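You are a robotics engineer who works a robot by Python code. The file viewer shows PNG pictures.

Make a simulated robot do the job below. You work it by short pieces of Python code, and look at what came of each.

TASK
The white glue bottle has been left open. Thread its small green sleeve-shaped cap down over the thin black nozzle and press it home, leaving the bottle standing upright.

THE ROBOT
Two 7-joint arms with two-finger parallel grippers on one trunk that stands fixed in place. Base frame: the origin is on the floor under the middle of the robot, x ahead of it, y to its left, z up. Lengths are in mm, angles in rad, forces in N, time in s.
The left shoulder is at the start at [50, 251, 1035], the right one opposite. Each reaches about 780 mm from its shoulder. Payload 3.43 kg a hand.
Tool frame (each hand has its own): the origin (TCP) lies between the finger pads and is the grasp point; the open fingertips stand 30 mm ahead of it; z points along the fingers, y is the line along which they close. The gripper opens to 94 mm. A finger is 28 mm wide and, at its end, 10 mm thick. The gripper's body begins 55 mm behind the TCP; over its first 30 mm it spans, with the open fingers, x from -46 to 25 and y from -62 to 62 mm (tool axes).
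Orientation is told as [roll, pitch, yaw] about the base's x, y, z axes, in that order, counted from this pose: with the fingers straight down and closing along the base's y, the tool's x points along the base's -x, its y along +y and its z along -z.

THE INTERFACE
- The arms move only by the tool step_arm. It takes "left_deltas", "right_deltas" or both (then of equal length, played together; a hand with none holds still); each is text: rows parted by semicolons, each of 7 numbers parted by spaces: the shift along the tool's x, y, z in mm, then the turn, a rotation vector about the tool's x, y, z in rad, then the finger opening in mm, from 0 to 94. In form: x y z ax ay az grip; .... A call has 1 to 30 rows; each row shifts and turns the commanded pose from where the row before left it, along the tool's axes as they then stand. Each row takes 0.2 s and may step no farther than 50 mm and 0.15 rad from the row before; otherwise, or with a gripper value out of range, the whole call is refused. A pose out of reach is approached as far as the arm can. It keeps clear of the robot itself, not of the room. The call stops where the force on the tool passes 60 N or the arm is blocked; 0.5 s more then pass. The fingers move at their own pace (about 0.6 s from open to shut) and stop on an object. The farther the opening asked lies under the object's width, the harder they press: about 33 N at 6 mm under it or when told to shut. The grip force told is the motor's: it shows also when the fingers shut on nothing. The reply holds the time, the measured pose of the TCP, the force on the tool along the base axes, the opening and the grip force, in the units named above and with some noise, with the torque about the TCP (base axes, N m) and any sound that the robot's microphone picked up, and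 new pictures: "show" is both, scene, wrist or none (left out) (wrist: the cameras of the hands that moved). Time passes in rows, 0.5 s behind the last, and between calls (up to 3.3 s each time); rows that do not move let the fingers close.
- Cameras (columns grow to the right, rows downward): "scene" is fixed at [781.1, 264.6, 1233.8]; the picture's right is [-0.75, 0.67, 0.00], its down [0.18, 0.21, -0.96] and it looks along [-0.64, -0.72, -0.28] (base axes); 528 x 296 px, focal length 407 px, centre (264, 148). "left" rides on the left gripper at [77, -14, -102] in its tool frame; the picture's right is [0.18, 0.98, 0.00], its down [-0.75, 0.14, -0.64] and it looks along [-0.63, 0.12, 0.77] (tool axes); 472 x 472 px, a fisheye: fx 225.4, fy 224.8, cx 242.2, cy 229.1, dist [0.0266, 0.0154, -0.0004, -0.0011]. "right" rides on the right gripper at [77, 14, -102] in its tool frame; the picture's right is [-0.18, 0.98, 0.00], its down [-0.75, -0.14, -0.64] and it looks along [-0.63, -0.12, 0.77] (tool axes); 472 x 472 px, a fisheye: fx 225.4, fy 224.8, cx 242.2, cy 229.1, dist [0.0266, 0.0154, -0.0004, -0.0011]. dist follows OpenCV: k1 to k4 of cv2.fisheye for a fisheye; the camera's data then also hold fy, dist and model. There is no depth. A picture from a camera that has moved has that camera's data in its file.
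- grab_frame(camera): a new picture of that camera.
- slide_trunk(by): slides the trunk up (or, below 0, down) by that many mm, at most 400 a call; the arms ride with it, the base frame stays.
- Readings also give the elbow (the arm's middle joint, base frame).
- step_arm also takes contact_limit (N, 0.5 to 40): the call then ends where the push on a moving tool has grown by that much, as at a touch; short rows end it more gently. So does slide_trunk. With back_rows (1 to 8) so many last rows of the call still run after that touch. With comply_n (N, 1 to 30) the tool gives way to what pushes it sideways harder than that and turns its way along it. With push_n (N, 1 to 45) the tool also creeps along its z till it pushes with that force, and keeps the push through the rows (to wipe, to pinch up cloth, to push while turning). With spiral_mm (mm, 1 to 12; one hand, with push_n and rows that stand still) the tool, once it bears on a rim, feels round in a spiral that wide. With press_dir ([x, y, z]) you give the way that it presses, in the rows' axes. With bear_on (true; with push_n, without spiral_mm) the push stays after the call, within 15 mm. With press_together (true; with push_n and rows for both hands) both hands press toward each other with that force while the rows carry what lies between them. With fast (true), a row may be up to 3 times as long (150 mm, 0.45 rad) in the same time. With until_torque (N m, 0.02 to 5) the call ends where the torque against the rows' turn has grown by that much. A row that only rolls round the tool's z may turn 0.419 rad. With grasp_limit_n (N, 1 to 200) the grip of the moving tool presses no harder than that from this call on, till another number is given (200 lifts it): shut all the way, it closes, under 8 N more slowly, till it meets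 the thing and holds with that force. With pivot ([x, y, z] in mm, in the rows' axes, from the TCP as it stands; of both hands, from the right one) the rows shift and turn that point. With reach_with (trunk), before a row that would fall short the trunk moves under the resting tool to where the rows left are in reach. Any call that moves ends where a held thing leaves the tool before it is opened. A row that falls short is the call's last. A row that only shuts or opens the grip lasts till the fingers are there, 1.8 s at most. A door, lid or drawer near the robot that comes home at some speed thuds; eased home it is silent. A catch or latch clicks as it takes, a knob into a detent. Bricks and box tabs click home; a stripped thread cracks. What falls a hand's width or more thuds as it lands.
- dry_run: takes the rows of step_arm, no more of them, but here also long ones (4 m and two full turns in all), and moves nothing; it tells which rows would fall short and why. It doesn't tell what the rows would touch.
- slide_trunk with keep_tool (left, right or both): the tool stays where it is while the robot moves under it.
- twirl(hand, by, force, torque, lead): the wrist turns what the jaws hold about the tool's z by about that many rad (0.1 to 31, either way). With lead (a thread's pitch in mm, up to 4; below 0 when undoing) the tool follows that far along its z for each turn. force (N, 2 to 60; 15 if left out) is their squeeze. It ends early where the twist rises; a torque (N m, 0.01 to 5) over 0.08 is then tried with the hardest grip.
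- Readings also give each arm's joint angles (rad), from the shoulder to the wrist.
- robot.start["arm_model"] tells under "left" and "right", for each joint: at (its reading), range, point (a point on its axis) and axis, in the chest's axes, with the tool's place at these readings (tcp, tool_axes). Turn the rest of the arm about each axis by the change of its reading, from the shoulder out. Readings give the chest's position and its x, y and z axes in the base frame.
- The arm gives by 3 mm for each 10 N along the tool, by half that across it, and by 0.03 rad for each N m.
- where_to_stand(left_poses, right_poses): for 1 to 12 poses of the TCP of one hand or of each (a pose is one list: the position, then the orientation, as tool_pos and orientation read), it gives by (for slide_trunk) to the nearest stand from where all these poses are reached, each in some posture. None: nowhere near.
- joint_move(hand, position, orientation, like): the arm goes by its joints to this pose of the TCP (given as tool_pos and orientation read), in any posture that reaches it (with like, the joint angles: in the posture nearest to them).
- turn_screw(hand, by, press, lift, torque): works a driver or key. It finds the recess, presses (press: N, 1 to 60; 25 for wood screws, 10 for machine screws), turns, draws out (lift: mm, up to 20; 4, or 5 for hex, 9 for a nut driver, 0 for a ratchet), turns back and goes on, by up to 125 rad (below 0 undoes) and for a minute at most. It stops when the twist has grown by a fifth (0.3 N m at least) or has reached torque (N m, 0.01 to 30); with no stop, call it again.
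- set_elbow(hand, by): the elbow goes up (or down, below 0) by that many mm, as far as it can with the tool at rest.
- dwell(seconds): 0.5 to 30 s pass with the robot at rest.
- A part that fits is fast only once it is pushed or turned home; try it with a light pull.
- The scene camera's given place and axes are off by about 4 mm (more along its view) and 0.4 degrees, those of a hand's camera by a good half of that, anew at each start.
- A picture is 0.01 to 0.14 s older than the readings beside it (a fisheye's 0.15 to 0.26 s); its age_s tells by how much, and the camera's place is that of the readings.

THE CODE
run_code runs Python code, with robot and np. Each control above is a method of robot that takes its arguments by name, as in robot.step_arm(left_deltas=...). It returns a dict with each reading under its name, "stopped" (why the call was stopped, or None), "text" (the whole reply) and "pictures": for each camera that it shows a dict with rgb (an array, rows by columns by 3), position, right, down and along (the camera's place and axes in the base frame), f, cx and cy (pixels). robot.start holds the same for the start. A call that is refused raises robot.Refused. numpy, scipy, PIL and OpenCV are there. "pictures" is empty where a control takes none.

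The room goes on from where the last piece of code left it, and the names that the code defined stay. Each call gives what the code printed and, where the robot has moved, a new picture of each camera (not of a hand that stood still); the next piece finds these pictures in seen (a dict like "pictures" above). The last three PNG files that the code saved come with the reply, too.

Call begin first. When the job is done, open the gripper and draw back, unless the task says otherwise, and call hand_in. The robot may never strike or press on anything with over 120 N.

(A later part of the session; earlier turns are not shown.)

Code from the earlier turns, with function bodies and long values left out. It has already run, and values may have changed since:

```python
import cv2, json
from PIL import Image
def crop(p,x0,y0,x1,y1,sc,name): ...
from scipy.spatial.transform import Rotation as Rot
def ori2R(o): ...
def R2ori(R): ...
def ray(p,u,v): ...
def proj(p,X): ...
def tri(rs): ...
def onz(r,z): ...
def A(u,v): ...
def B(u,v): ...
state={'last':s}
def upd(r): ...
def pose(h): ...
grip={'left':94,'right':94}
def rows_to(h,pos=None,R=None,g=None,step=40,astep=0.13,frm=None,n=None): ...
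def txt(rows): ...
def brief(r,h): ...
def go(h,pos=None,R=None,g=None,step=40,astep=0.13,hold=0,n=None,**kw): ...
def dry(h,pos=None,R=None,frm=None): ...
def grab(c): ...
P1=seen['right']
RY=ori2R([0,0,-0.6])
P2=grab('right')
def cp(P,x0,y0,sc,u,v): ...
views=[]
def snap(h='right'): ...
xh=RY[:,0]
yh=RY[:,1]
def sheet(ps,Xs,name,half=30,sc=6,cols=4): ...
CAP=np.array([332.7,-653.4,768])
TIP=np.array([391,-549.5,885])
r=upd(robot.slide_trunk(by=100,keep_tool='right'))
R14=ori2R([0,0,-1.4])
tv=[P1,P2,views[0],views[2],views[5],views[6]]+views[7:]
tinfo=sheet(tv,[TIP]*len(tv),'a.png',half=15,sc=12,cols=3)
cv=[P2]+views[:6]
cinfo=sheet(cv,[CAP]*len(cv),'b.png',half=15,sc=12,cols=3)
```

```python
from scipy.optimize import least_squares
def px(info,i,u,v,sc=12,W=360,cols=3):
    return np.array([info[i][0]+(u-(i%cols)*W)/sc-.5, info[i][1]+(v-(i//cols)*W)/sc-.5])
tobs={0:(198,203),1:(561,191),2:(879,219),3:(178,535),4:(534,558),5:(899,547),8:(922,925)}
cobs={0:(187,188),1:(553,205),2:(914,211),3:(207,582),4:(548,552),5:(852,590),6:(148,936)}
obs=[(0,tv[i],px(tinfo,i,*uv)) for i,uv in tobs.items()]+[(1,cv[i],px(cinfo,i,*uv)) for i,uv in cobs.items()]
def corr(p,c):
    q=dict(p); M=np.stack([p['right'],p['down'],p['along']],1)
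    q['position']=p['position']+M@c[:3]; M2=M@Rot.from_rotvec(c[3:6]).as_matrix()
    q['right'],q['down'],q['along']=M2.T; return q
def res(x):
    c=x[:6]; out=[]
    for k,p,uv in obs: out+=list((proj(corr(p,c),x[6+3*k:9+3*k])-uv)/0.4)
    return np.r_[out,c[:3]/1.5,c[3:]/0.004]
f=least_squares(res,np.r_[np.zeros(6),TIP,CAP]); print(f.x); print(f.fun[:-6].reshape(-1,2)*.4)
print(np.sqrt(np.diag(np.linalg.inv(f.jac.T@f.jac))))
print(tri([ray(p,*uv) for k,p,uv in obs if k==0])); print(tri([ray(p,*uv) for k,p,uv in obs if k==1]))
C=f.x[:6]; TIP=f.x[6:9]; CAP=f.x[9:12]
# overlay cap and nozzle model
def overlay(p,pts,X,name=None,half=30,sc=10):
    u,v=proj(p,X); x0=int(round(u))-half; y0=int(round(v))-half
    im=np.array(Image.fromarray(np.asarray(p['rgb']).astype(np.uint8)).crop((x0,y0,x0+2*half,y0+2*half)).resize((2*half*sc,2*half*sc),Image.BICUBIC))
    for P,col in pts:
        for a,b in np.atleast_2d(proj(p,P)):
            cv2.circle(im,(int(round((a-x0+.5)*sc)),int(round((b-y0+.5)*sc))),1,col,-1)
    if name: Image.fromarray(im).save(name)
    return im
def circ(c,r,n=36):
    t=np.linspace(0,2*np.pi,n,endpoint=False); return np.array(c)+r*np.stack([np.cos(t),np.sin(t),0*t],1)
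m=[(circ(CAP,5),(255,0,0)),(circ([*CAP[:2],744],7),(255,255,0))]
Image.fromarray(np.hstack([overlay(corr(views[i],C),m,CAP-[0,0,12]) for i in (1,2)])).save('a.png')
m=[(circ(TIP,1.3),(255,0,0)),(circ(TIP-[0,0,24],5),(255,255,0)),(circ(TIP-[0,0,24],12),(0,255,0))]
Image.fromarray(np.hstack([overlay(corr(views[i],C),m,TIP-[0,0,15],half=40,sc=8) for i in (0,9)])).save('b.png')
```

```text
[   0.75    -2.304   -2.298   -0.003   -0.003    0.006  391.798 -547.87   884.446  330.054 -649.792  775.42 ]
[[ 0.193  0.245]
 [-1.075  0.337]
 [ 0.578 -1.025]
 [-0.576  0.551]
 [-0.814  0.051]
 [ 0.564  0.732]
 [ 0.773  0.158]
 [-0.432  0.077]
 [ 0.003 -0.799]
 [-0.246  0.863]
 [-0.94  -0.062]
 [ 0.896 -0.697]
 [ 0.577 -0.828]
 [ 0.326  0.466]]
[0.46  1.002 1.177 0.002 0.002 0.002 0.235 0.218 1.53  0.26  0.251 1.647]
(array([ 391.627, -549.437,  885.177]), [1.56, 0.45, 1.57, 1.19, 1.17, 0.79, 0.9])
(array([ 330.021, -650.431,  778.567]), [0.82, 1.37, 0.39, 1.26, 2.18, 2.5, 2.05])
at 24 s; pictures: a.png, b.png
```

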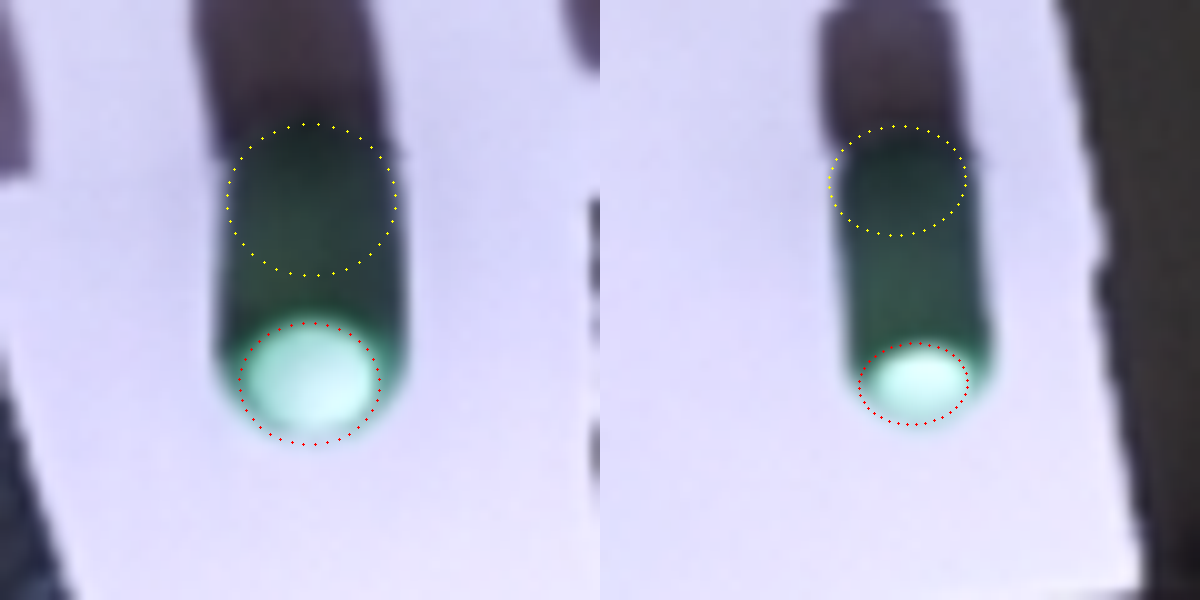

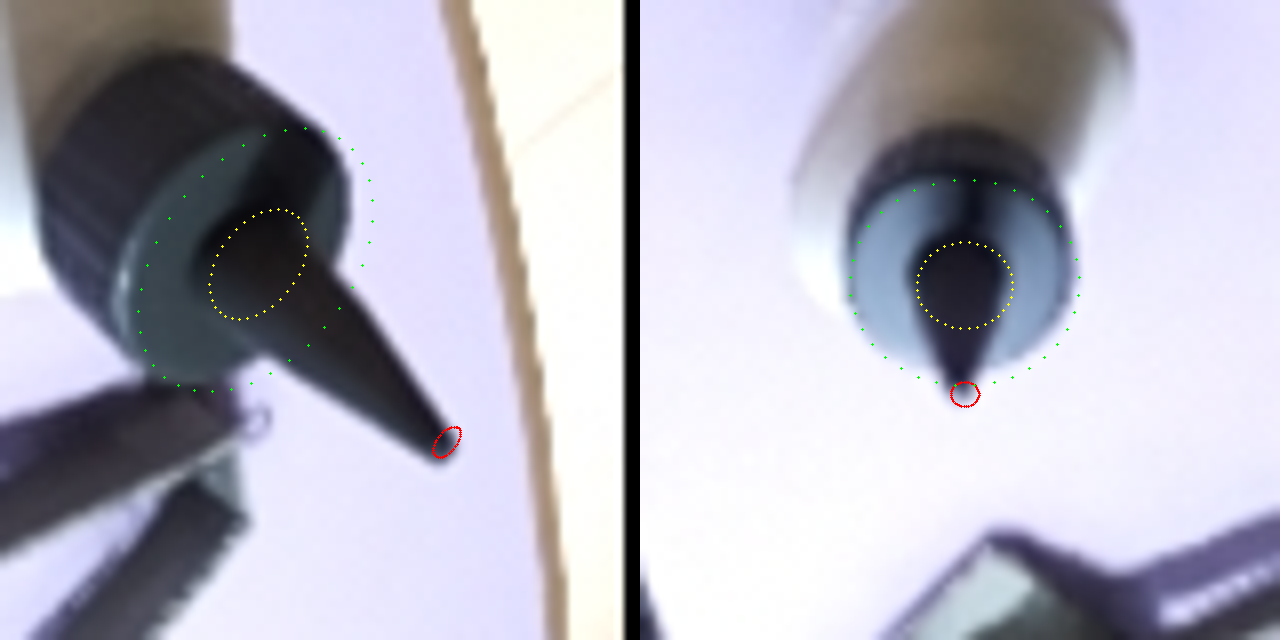

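```python
go('right',[330,-650,940],RY,g=36)
go('right',[330,-650,815],RY,hold=2)
go('right',[330,-650,812],RY,hold=3)
p=snap(); q=corr(p,C)
def tool2w(p,X): return p['tcp']+np.atleast_2d(X)@p['R'].T
def fing(p,w):
    pts=[]
    for sy in (-1,1):
        pts+=[[x,sy*w/2,30] for x in np.linspace(-14,14,15)]+[[14,sy*w/2,z] for z in np.linspace(0,30,16)]+[[14,sy*(w/2+t),30] for t in np.linspace(0,10,6)]
    return tool2w(p,pts)
m=[(circ(CAP,5),(255,0,0)),(circ([*CAP[:2],744],7),(255,255,0)),(fing(p,36),(0,255,255))]
overlay(q,m,CAP,'a.png',half=55,sc=9)
overlay(p,m,CAP,'b.png',half=55,sc=9)
```

```text
right pos [329.4, -649.8, 939.4] ori [0.003, 0.001, -0.603] F [-0.1, -0.2, -0.3] T [0.02, 0.0, -0.03] w 35.9 gf 0.0 stopped None t 25.1
right pos [327.0, -649.0, 815.9] ori [0.001, 0.001, -0.603] F [-0.7, 0.7, -0.2] T [0.0, -0.02, -0.01] w 35.9 gf 0.0 stopped None t 26.3
right pos [332.0, -651.7, 812.0] ori [-0.001, 0.001, -0.593] F [-0.3, -0.2, 0.1] T [0.0, 0.02, 0.02] w 35.9 gf 0.1 stopped None t 27.2
at 27 s; pictures: scene, right, a.png, b.png
```

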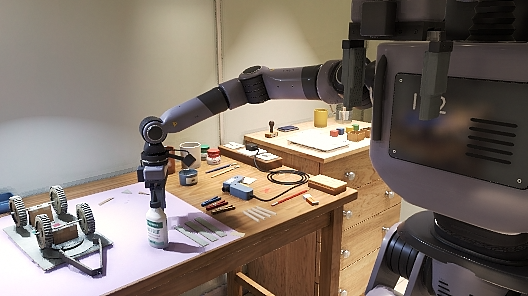

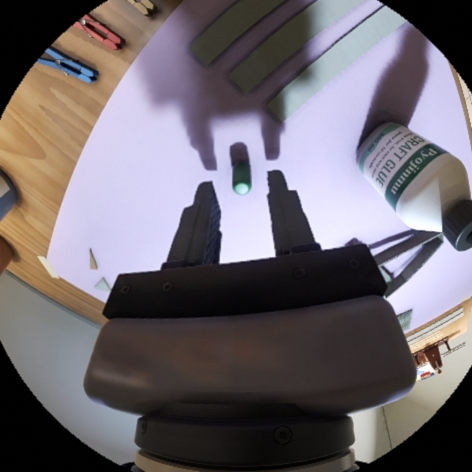

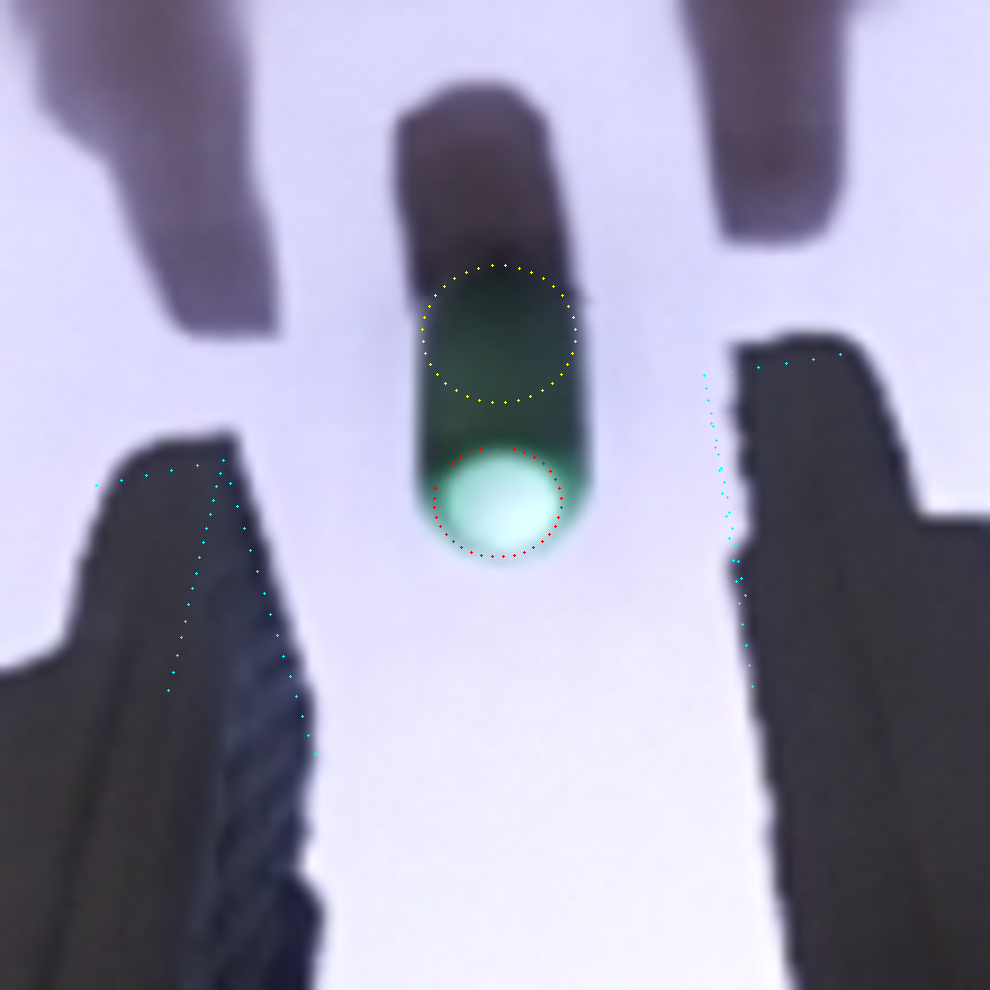

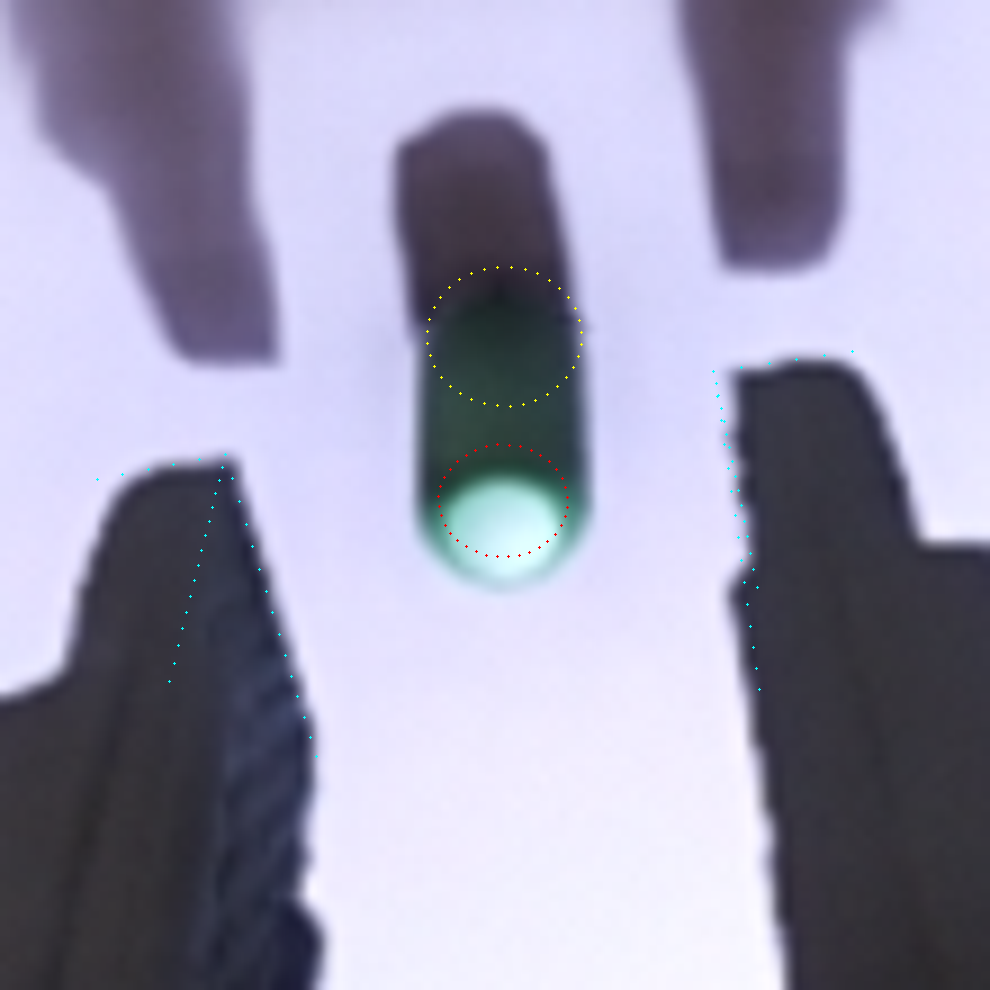

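```python
for i in range(3):
    r=upd(robot.dwell(seconds=0.5)); brief(r,'right')
tgt=np.array([330,-650,785])-RY[:,1]*0.8
go('right',tgt,RY,step=5,hold=3,contact_limit=6)
for i in range(3):
    r=upd(robot.dwell(seconds=0.5)); brief(r,'right')
p=snap(); q=corr(p,C)
print((CAP-p['tcp'])@p['R'])
m=[(circ(CAP,5),(255,0,0)),(circ([*CAP[:2],744],7),(255,255,0)),(fing(p,36),(0,255,255))]
overlay(q,m,CAP-[0,0,10],'a.png',half=55,sc=9)
```

```text
right pos [331.9, -651.7, 812.0] ori [-0.001, 0.003, -0.593] F [-0.4, -0.1, 0.0] T [-0.01, 0.01, 0.0] w 35.9 gf 0.0 stopped None t 27.7
right pos [331.8, -651.8, 812.1] ori [-0.001, 0.003, -0.593] F [-0.2, -0.9, -0.1] T [-0.01, 0.01, 0.0] w 35.9 gf 0.0 stopped None t 28.2
right pos [331.8, -651.8, 812.1] ori [-0.001, 0.003, -0.593] F [-0.3, 0.6, -0.8] T [0.0, 0.04, -0.01] w 35.9 gf 0.0 stopped None t 28.7
right pos [330.6, -652.1, 784.2] ori [0.003, 0.001, -0.603] F [-0.3, -0.3, -0.1] T [0.0, -0.01, -0.02] w 35.9 gf 0.1 stopped None t 30.7
right pos [330.5, -652.1, 784.3] ori [0.003, 0.001, -0.603] F [0.1, 0.2, -1.2] T [0.01, 0.01, -0.03] w 35.9 gf 0.1 stopped None t 31.2
right pos [330.5, -652.2, 784.4] ori [0.003, 0.001, -0.603] F [-0.3, -0.6, 0.3] T [-0.01, 0.0, 0.02] w 35.9 gf 0.0 stopped None t 31.8
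right pos [330.5, -652.2, 784.3] ori [0.003, 0.001, -0.603] F [0.0, 0.0, 0.6] T [0.01, 0.02, 0.06] w 35.9 gf 0.0 stopped None t 32.3
[1.724 1.704 8.887]
at 32 s; pictures: scene, right, a.png
```

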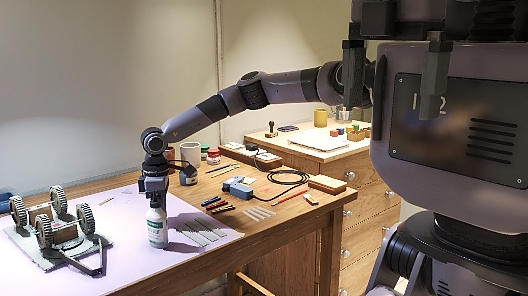

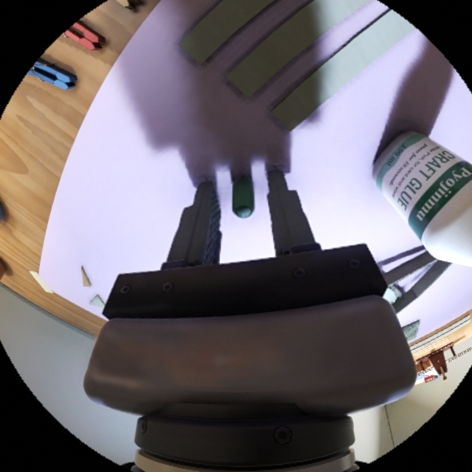

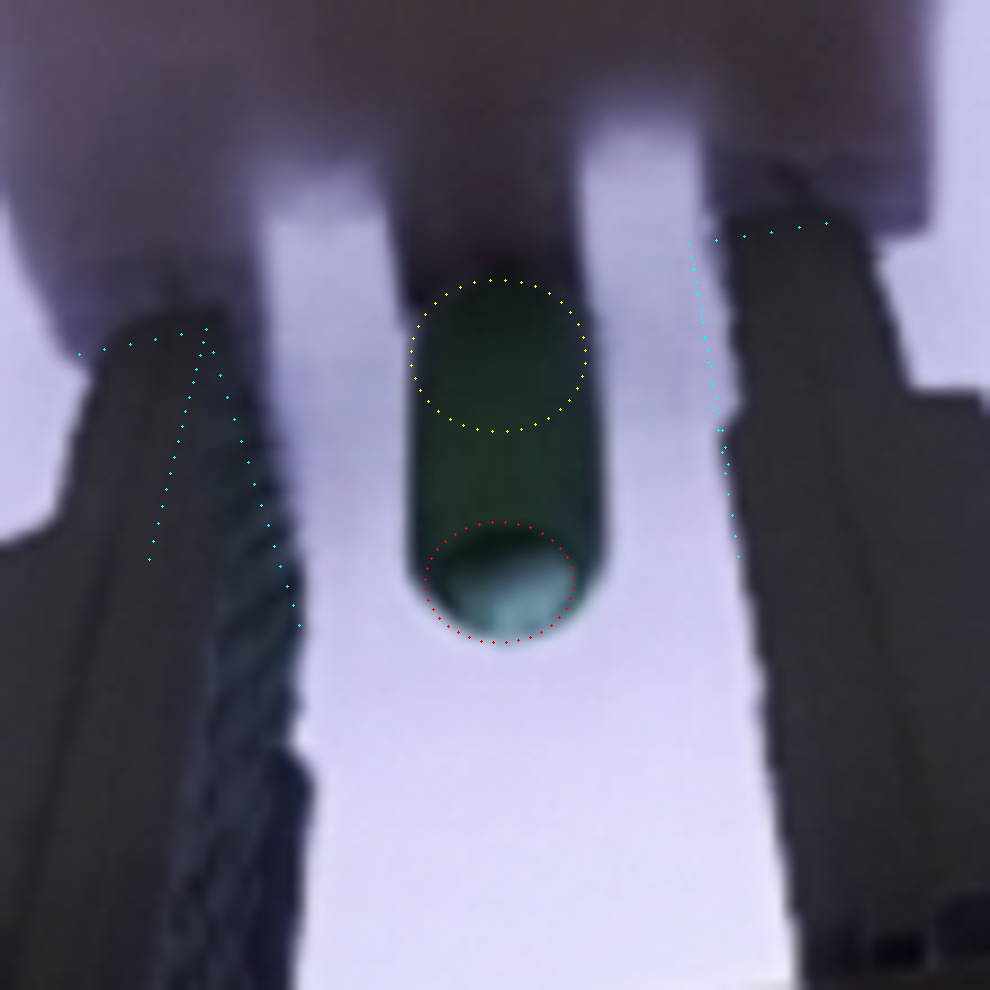

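```python
Ppre=p
r=upd(robot.step_arm(right_deltas='0 0 0 0 0 0 22; 0 0 0 0 0 0 22',grasp_limit_n=6)); brief(r,'right')
r=upd(robot.step_arm(right_deltas='0 0 0 0 0 0 0; 0 0 0 0 0 0 0; 0 0 0 0 0 0 0',grasp_limit_n=6)); brief(r,'right')
r=upd(robot.step_arm(right_deltas='0 0 0 0 0 0 0; 0 0 0 0 0 0 0; 0 0 0 0 0 0 0',grasp_limit_n=25)); brief(r,'right')
grip['right']=0
p=snap(); q=corr(p,C); Pg=p
m=[(circ(CAP,5),(255,0,0)),(circ([*CAP[:2],744],7),(255,255,0))]
overlay(q,m,CAP-[0,0,10],'a.png',half=55,sc=9)
```

```text
right pos [330.4, -651.7, 784.3] ori [0.001, 0.001, -0.603] F [-0.7, 0.5, -0.2] T [-0.01, 0.0, -0.03] w 25.8 gf 0.0 stopped None t 34.6
right pos [330.4, -651.7, 784.3] ori [0.001, 0.001, -0.603] F [0.7, 1.5, -0.4] T [-0.01, -0.02, 0.01] w 16.5 gf 6.9 stopped None t 36.4
right pos [330.4, -651.7, 784.3] ori [0.001, 0.001, -0.603] F [0.4, 0.5, 0.0] T [0.0, 0.0, -0.01] w 15.9 gf 28.8 stopped None t 37.1
at 37 s; pictures: scene, right, a.png
```

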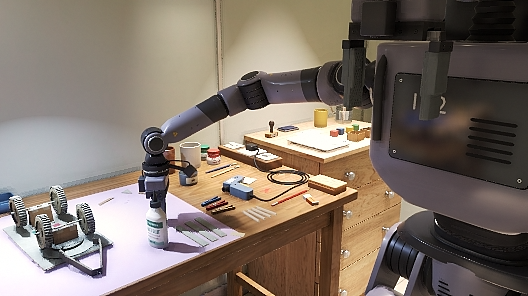

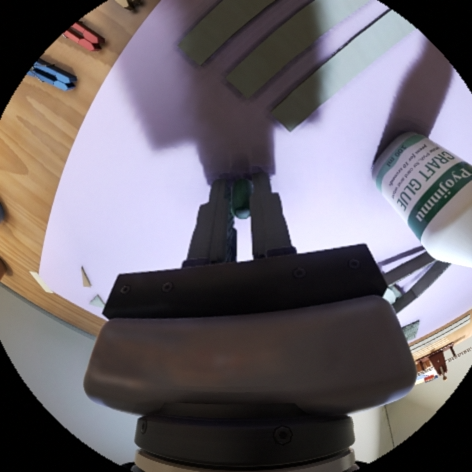

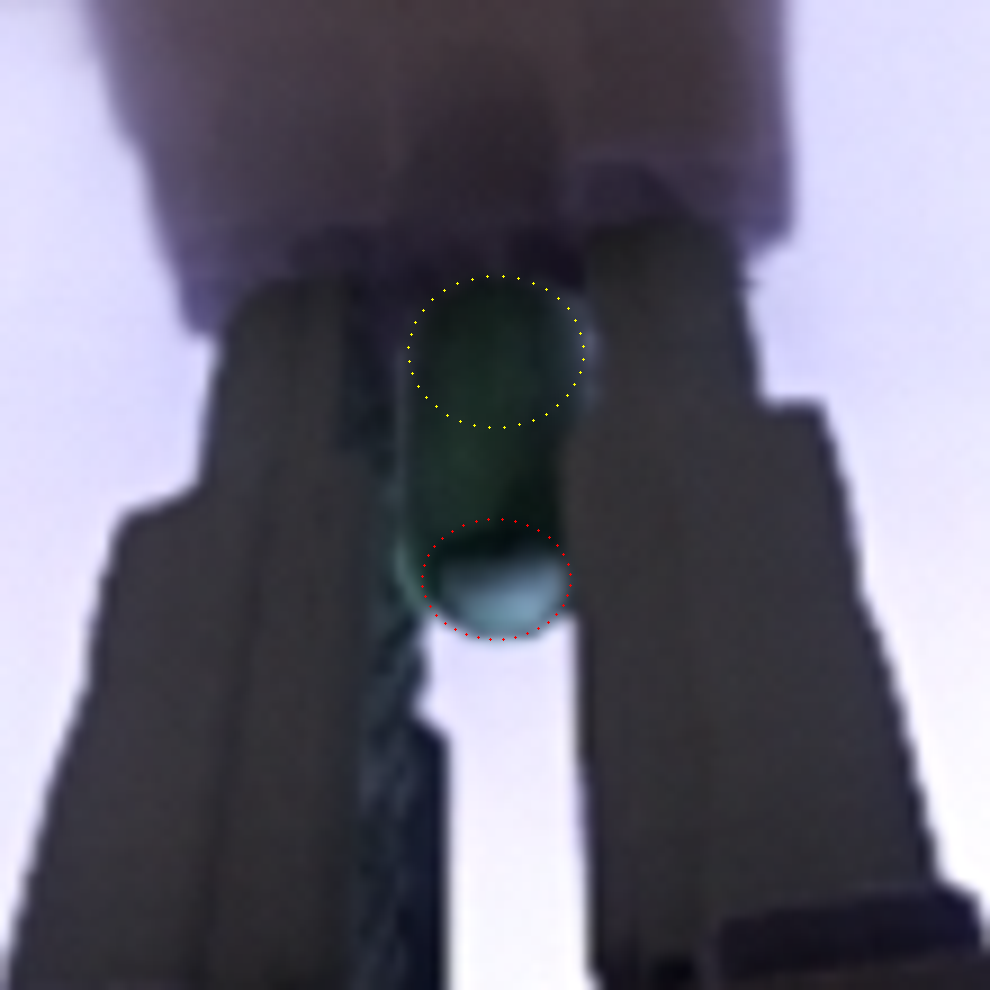

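```python
capT=(CAP-Pg['tcp'])@Pg['R']; capB=(np.array([*CAP[:2],744])-Pg['tcp'])@Pg['R']; axT=np.array([0,0,-1.])@Pg['R']
print(capT,capB,axT)
go('right',[330.4,-651.7,800],RY,step=5)
go('right',[330.4,-651.7,950],RY,step=25,hold=3)
def capm(p):
    t=np.linspace(0,2*np.pi,36,endpoint=False); c=np.stack([np.cos(t),np.sin(t),0*t],1)
    return [(tool2w(p,capT+5*c),(255,0,0)),(tool2w(p,capB+7.5*c),(255,255,0))]
p=snap(); q=corr(p,C)
overlay(q,capm(p),tool2w(p,capB)[0],'a.png',half=50,sc=9)
```

```text
[1.358 1.366 8.883] [ 1.327  1.335 40.303] [-0.001 -0.001  1.   ]
right pos [330.3, -650.8, 800.5] ori [0.001, 0.001, -0.603] F [0.0, -1.2, -0.4] T [0.01, 0.0, -0.01] w 15.9 gf 29.2 stopped None t 38.3
right pos [329.6, -650.3, 949.3] ori [-0.002, -0.002, -0.595] F [0.8, -0.3, 0.1] T [0.01, 0.01, 0.01] w 15.9 gf 28.8 stopped None t 40.1
at 40 s; pictures: scene, right, a.png
```

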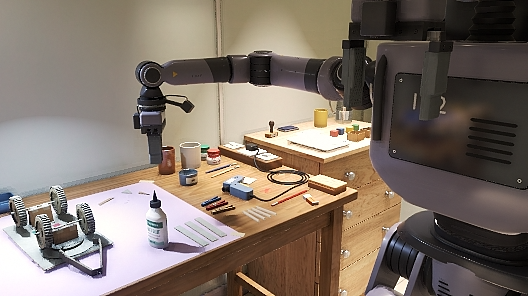

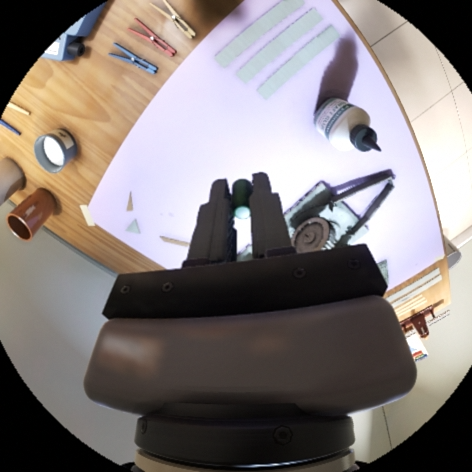

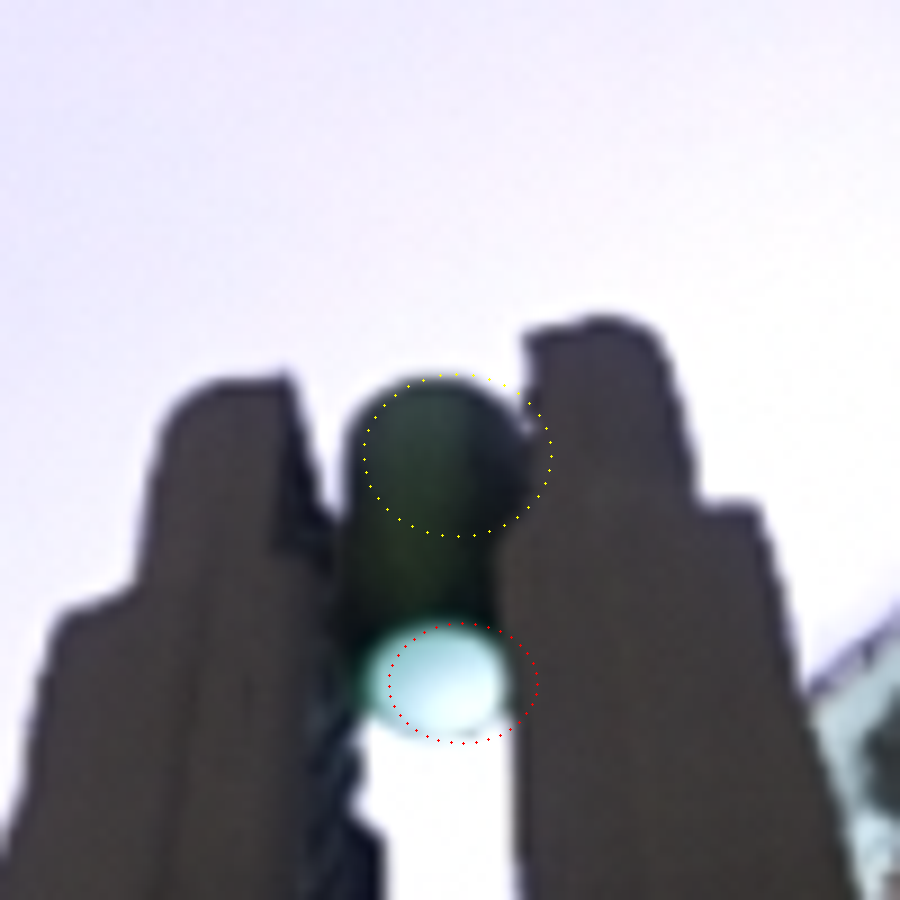

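```python
capT[1]-=1.6; capB[1]-=1.5
def over(zb): return np.array([TIP[0],TIP[1],zb])-RY@capB
go('right',over(TIP[2]+24),RY,step=20,hold=3)
p=snap(); q=corr(p,C); Ph=p
noz=lambda:[(circ(TIP,1.3,12),(255,0,0)),(circ(TIP-[0,0,27],5.2),(0,255,255)),(circ(TIP-[0,0,27],12),(0,255,0))]
overlay(q,capm(p)+noz(),tool2w(p,capB)[0],'a.png',half=45,sc=10)
print('cap mouth',tool2w(p,capB),'tip',TIP)
crop(grab('scene'),120,150,190,260,8,'b.png')
```

```text
right pos [395.8, -548.5, 949.6] ori [-0.001, -0.002, -0.601] F [0.3, -0.3, -1.2] T [-0.01, 0.01, -0.02] w 15.9 gf 29.3 stopped None t 42.0
cap mouth [[ 394.656 -547.965  909.295]] tip [ 391.798 -547.87   884.446]
at 42 s; pictures: scene, right, a.png, b.png
```

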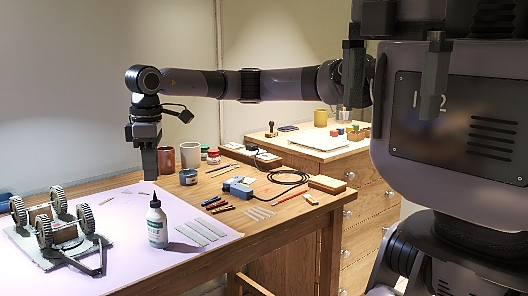

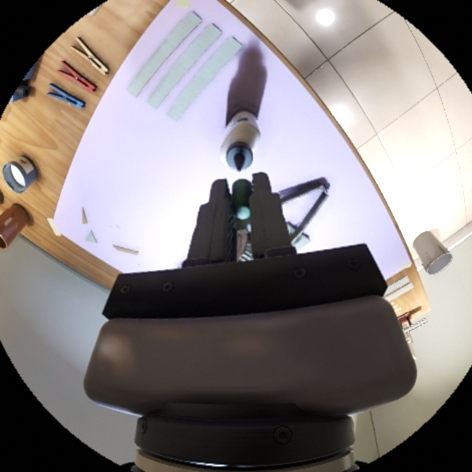

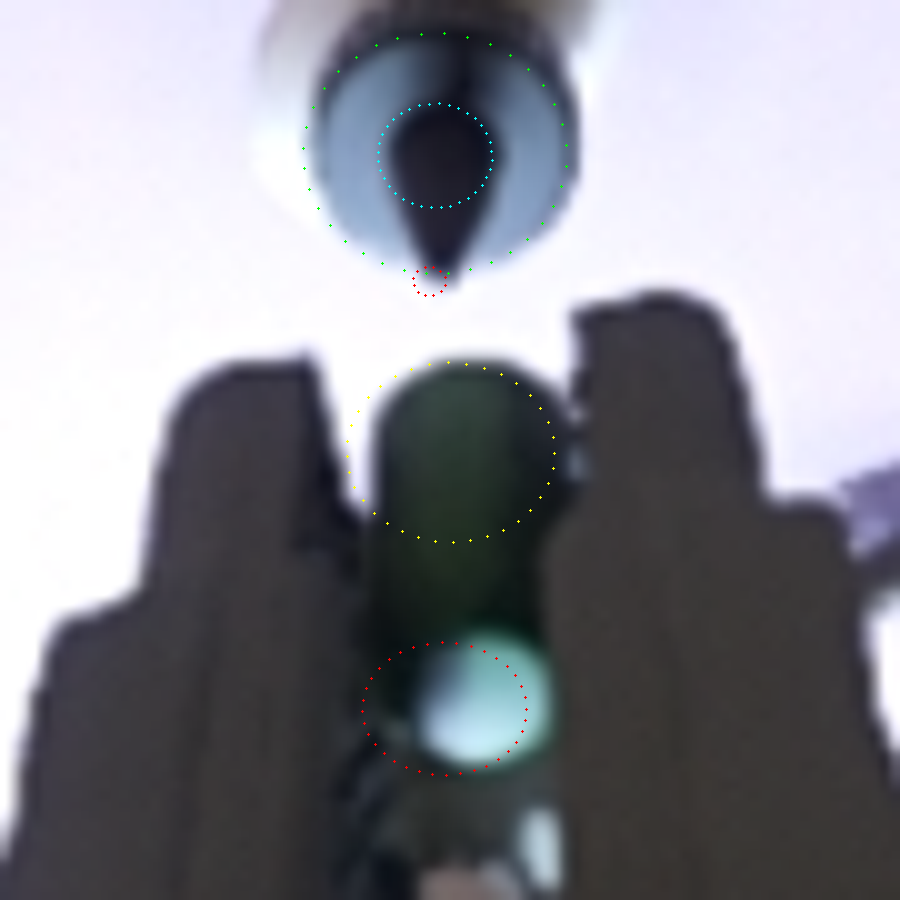

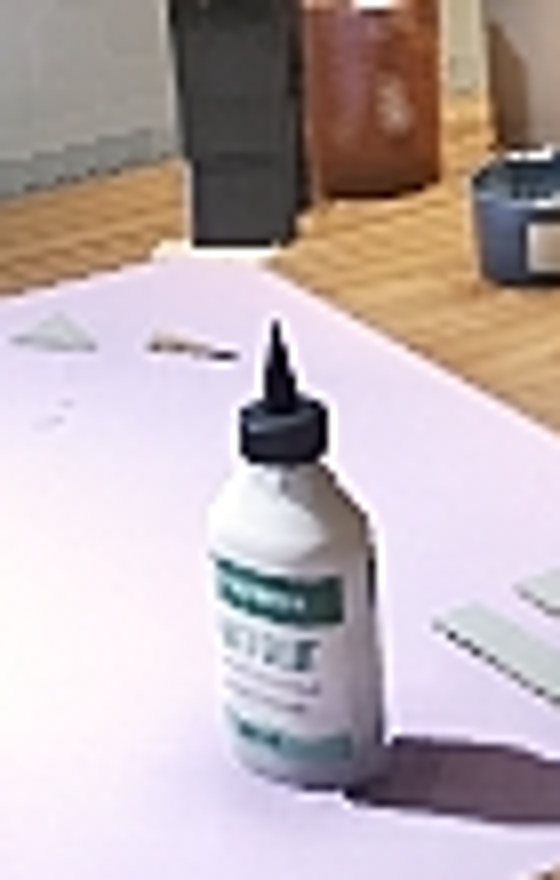

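```python
for v in views+[Ppre,Pg,Ph]:
    M=np.stack([v['right'],v['down'],v['along']],1)
    print((v['position']-v['tcp'])@v['R'], Rot.from_matrix(v['R'].T@M).as_rotvec())
r=upd(robot.dwell(seconds=0.5)); brief(r,'right')
p=snap(); Ph=p
S2=grab('scene')
box=tool2w(p,[[x,y,30] for x in (-14,14) for y in (-18,18)])
m=capm(p)+noz()+[(box,(255,0,255)),(circ([*TIP[:2],744],23),(0,0,255))]
overlay(S2,m,TIP-[0,0,40],'a.png',half=50,sc=10)
```

```text
[  75.817   14.289 -102.418] [-0.504 -0.61   1.674]
[  77.46    14.233 -101.807] [-0.505 -0.609  1.674]
[ 76.841  15.176 -99.986] [-0.506 -0.609  1.676]
[  76.407   14.444 -102.424] [-0.504 -0.609  1.677]
[  74.464   12.518 -102.336] [-0.505 -0.607  1.679]
[  76.32    13.817 -102.576] [-0.504 -0.607  1.678]
[  76.758   14.585 -101.609] [-0.504 -0.606  1.677]
[  77.937   15.101 -102.553] [-0.505 -0.608  1.678]
[  76.121   13.082 -102.45 ] [-0.505 -0.607  1.677]
[  76.814   14.059 -102.08 ] [-0.506 -0.607  1.676]
[  76.723   15.662 -102.177] [-0.504 -0.609  1.675]
[  76.806   15.4   -102.108] [-0.506 -0.608  1.676]
[  77.448   15.892 -101.571] [-0.505 -0.611  1.676]
right pos [395.7, -548.7, 949.6] ori [-0.001, -0.002, -0.601] F [0.5, 0.9, -0.1] T [-0.01, 0.0, 0.03] w 15.9 gf 29.4 stopped None t 42.5
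at 43 s; pictures: scene, a.png
```

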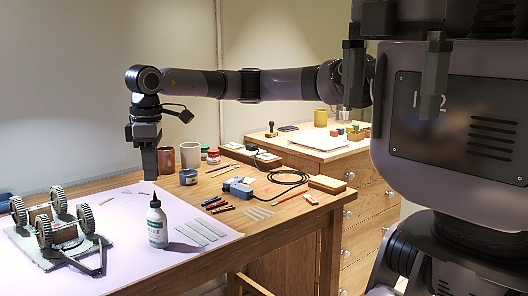

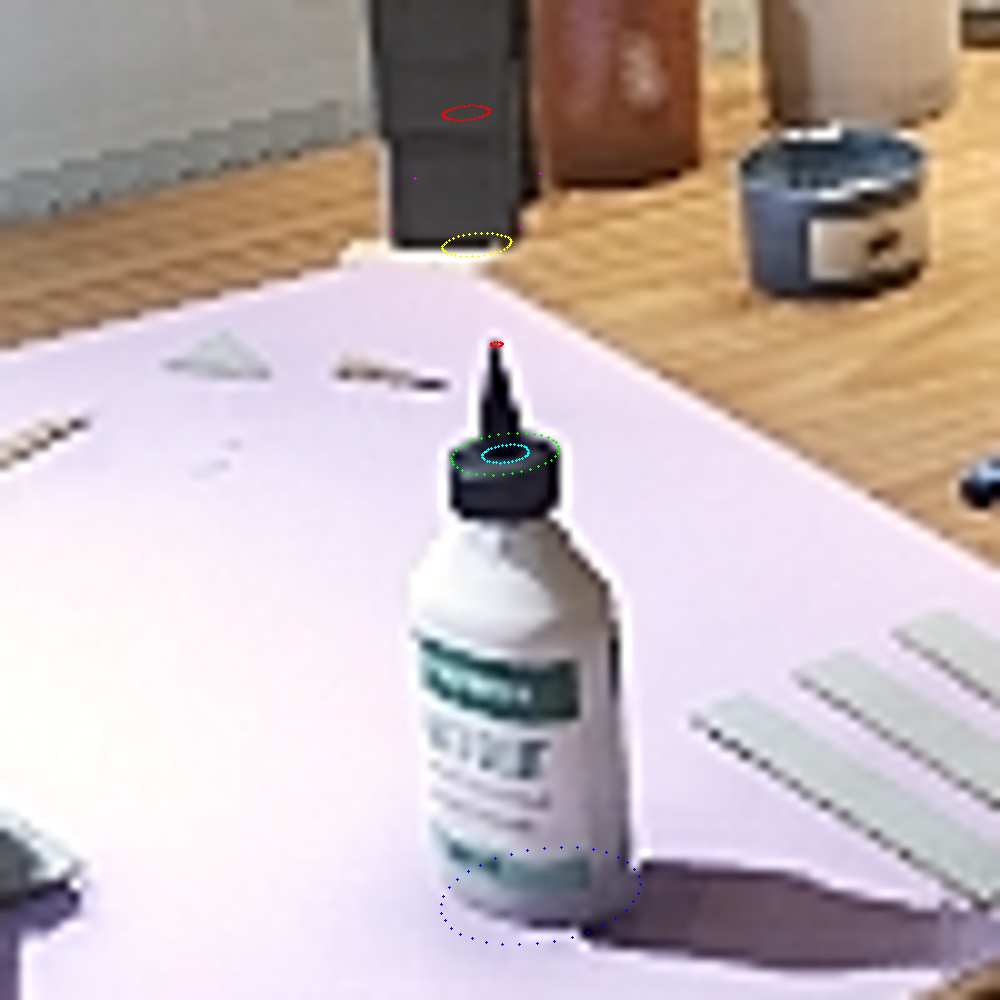

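```python
allv=views+[Ppre,Pg,Ph]
camT=np.mean([(v['position']-v['tcp'])@v['R'] for v in allv],0)
camR=Rot.from_matrix([v['R'].T@np.stack([v['right'],v['down'],v['along']],1) for v in allv]).mean().as_matrix()
print(camT)
def viatool(p):
    q=dict(p); q['position']=p['tcp']+p['R']@camT; q['right'],q['down'],q['along']=(p['R']@camR).T; return q
P1['tcp']=np.array([309.4,-532.5,1015.3]);P1['R']=ori2R([0.004,-0.003,-0.001])
P2['tcp']=np.array([327.7,-654.9,944.3]);P2['R']=ori2R([-0.01,-0.002,-0.597])
for name,fn in (('cam',lambda p:p),('tool',viatool)):
    def res(x):
        c=x[:6]; out=[]
        for k,p,uv in obs: out+=list((proj(corr(fn(p),c),x[6+3*k:9+3*k])-uv)/0.4)
        return np.r_[out,c[:3]/1.5,c[3:]/0.004]
    f=least_squares(res,np.r_[np.zeros(6),TIP,CAP]); print(name,f.x,np.sqrt(np.mean(f.fun[:-6]**2))*.4)
for i in range(4):
    v=snap(); print(v['position'],v['along'],v['age_s'])
```

```text
[  76.611   14.471 -102.   ]
cam [   0.75    -2.304   -2.298   -0.003   -0.003    0.006  391.798 -547.87   884.446  330.054 -649.792  775.42 ] 0.6176646766597934
tool [   0.87    -0.724   -0.786    0.001   -0.001    0.006  392.206 -549.083  885.154  331.25  -650.347  776.158] 0.5790984424557182
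[ 340.6 -491.7 1050.9] [ 0.454 -0.458 -0.765] 0.159
[ 340.6 -491.7 1050.9] [ 0.454 -0.458 -0.765] 0.159
[ 340.6 -491.7 1050.9] [ 0.454 -0.458 -0.765] 0.159
[ 340.6 -491.7 1050.9] [ 0.454 -0.458 -0.765] 0.159
at 43 s; pictures: none, as the robot has not moved
```

```python
C2=f.x[:6]; TIP2=f.x[6:9]; CAP2=f.x[9:12]
def toolcam(p):
    q=dict(p); q['position']=camT.copy(); q['right'],q['down'],q['along']=camR.T; return corr(q,C2)
TC=toolcam(Ph)
x0,y0=200,130
crop(Ph,x0,y0,x0+84,y0+100,10,'a.png')
print('cap top in tool by fit',(CAP2-Pg['tcp'])@Pg['R'])
print('tip in tool by fit',(TIP2-Ph['tcp'])@Ph['R'])
```

```text
cap top in tool by fit [0.059 1.588 8.144]
tip in tool by fit [ 2.793 -2.227 64.443]
at 43 s; pictures: a.png
```

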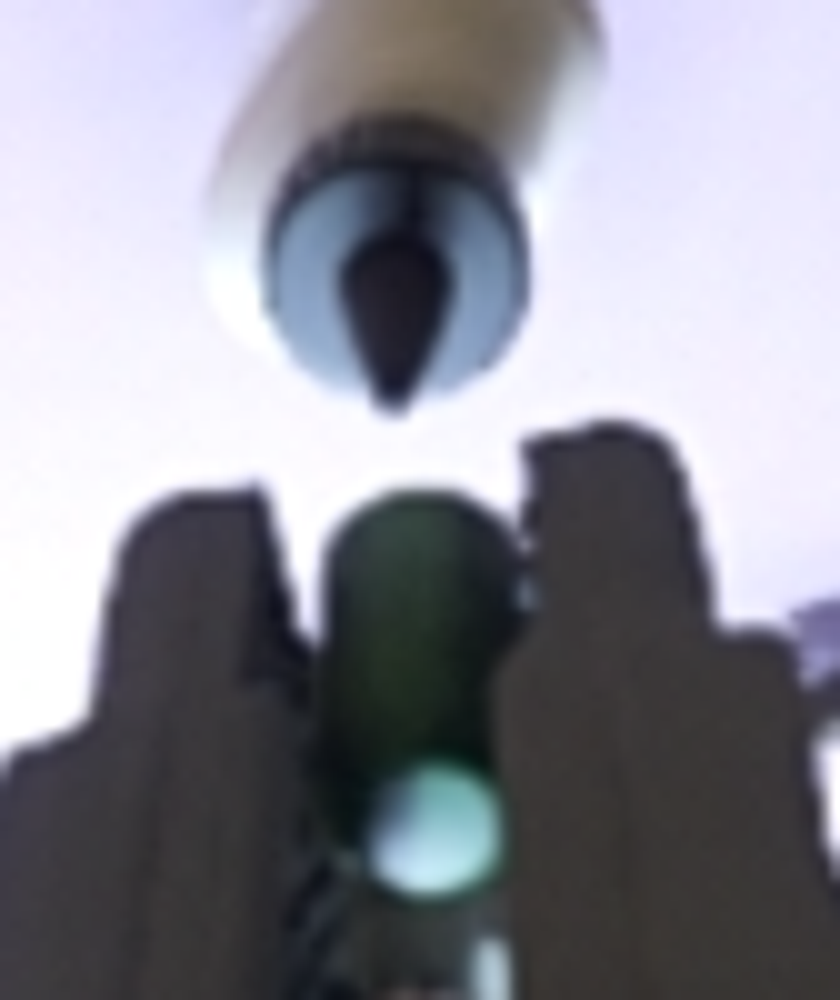

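```python
ct=onz(cp(TC,x0,y0,10,424,828),8.1); print('top',ct)
for z in (36,38,40): print('mouth',onz(cp(TC,x0,y0,10,424,576),z))
print('tip',onz(cp(TC,x0,y0,10,394,405),64.4))
for z in (90,92,94): print('collar',onz(cp(TC,x0,y0,10,398,280),z))
```

```text
top [0.098 0.756 8.1  ]
mouth [ 1.831  1.138 36.   ]
mouth [ 0.736  0.929 38.   ]
mouth [-0.36   0.721 40.   ]
tip [ 2.344 -1.171 64.4  ]
collar [ 3.043 -0.922 90.   ]
collar [ 2.268 -1.093 92.   ]
collar [ 1.493 -1.264 94.   ]
at 43 s; pictures: none, as the robot has not moved
```

```python
capB=np.array([0.3,0.85,38.8]); capT=np.array([0.1,0.76,8.1])
tipW=tool2w(Ph,[2.3,-1.1,64.4])[0]; print(tipW)
def st(rows,**kw):
    r=upd(robot.step_arm(right_deltas=rows,**kw)); brief(r,'right'); return r
st('1 -1 4 0 0 0 0; 1 -0.95 4 0 0 0 0; 0 0 4 0 0 0 0; 0 0 0 0 0 0 0; 0 0 0 0 0 0 0; 0 0 0 0 0 0 0')
p=snap(); print('tip in tool',(tipW-p['tcp'])@p['R'])
def cc(c,r,n=36): return circ(c,r,n)
def view(p,name='a.png'):
    t=(tipW-p['tcp'])@p['R']; q=toolcam(p)
    m=[(cc(capB,7.5),(255,255,0)),(cc(capT,5),(255,0,0)),(cc([capB[0],capB[1],t[2]],1.3,12),(255,0,0)),(cc([capB[0],capB[1],t[2]+27.6],5.2),(0,255,255)),(cc([capB[0],capB[1],t[2]+27.6],12),(0,255,0))]
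    overlay(q,m,capB,name,half=45,sc=10)
view(p)
```

```text
[ 393.251 -548.433  885.197]
right pos [391.8, -550.0, 937.0] ori [-0.001, -0.002, -0.601] F [0.3, -0.3, -0.4] T [-0.02, -0.01, 0.0] w 15.9 gf 29.0 stopped None t 43.8
tip in tool [-0.207  2.165 51.802]
at 44 s; pictures: scene, right, a.png
```

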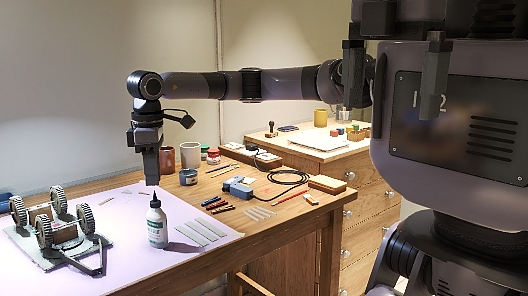

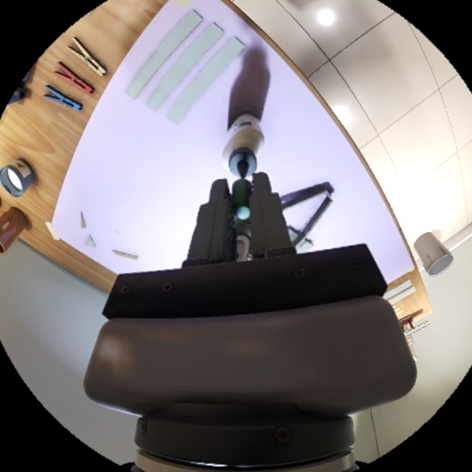

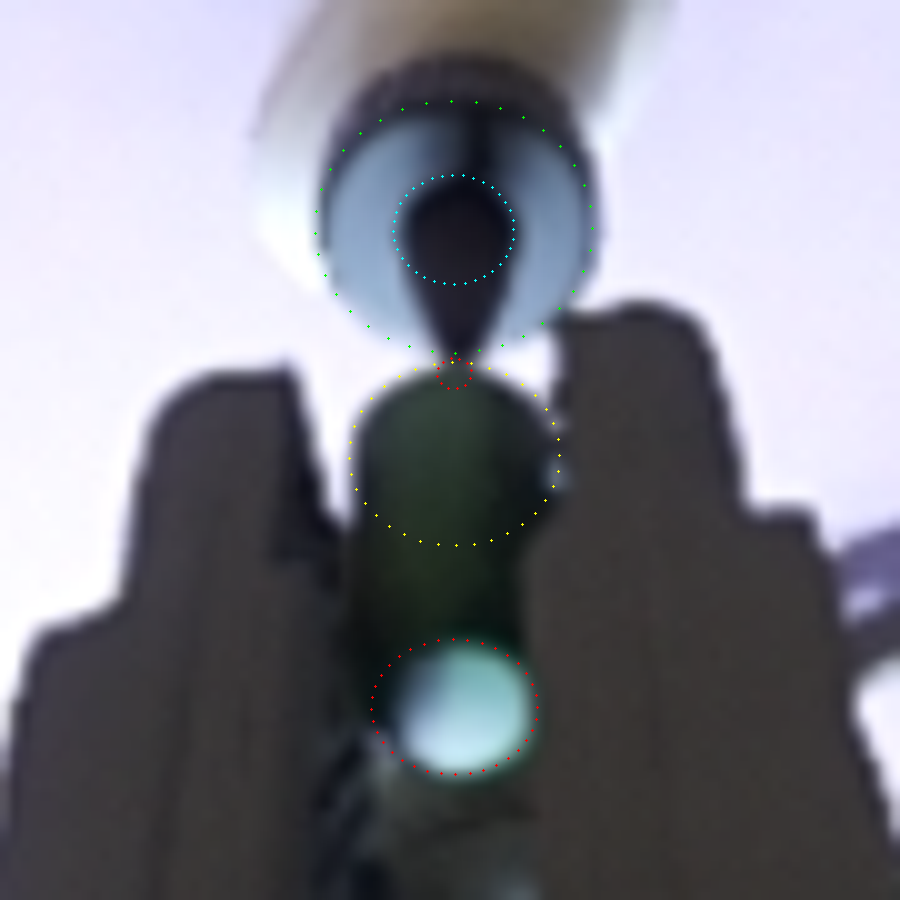

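```python
st('0 0.4 2 0 0 0 0;'+';'.join(['0 0 2 0 0 0 0']*9)+';0 0 0 0 0 0 0;0 0 0 0 0 0 0',contact_limit=2.5)
p=snap(); print('tip in tool',(tipW-p['tcp'])@p['R']); view(p)
crop(grab('scene'),120,150,190,260,8,'b.png')
```

```text
right pos [392.6, -549.5, 916.7] ori [-0.001, -0.002, -0.601] F [0.4, 0.2, -0.2] T [-0.02, 0.01, 0.0] w 15.9 gf 29.4 stopped None t 46.4
tip in tool [ 0.13   1.28  31.502]
at 46 s; pictures: scene, right, a.png, b.png
```

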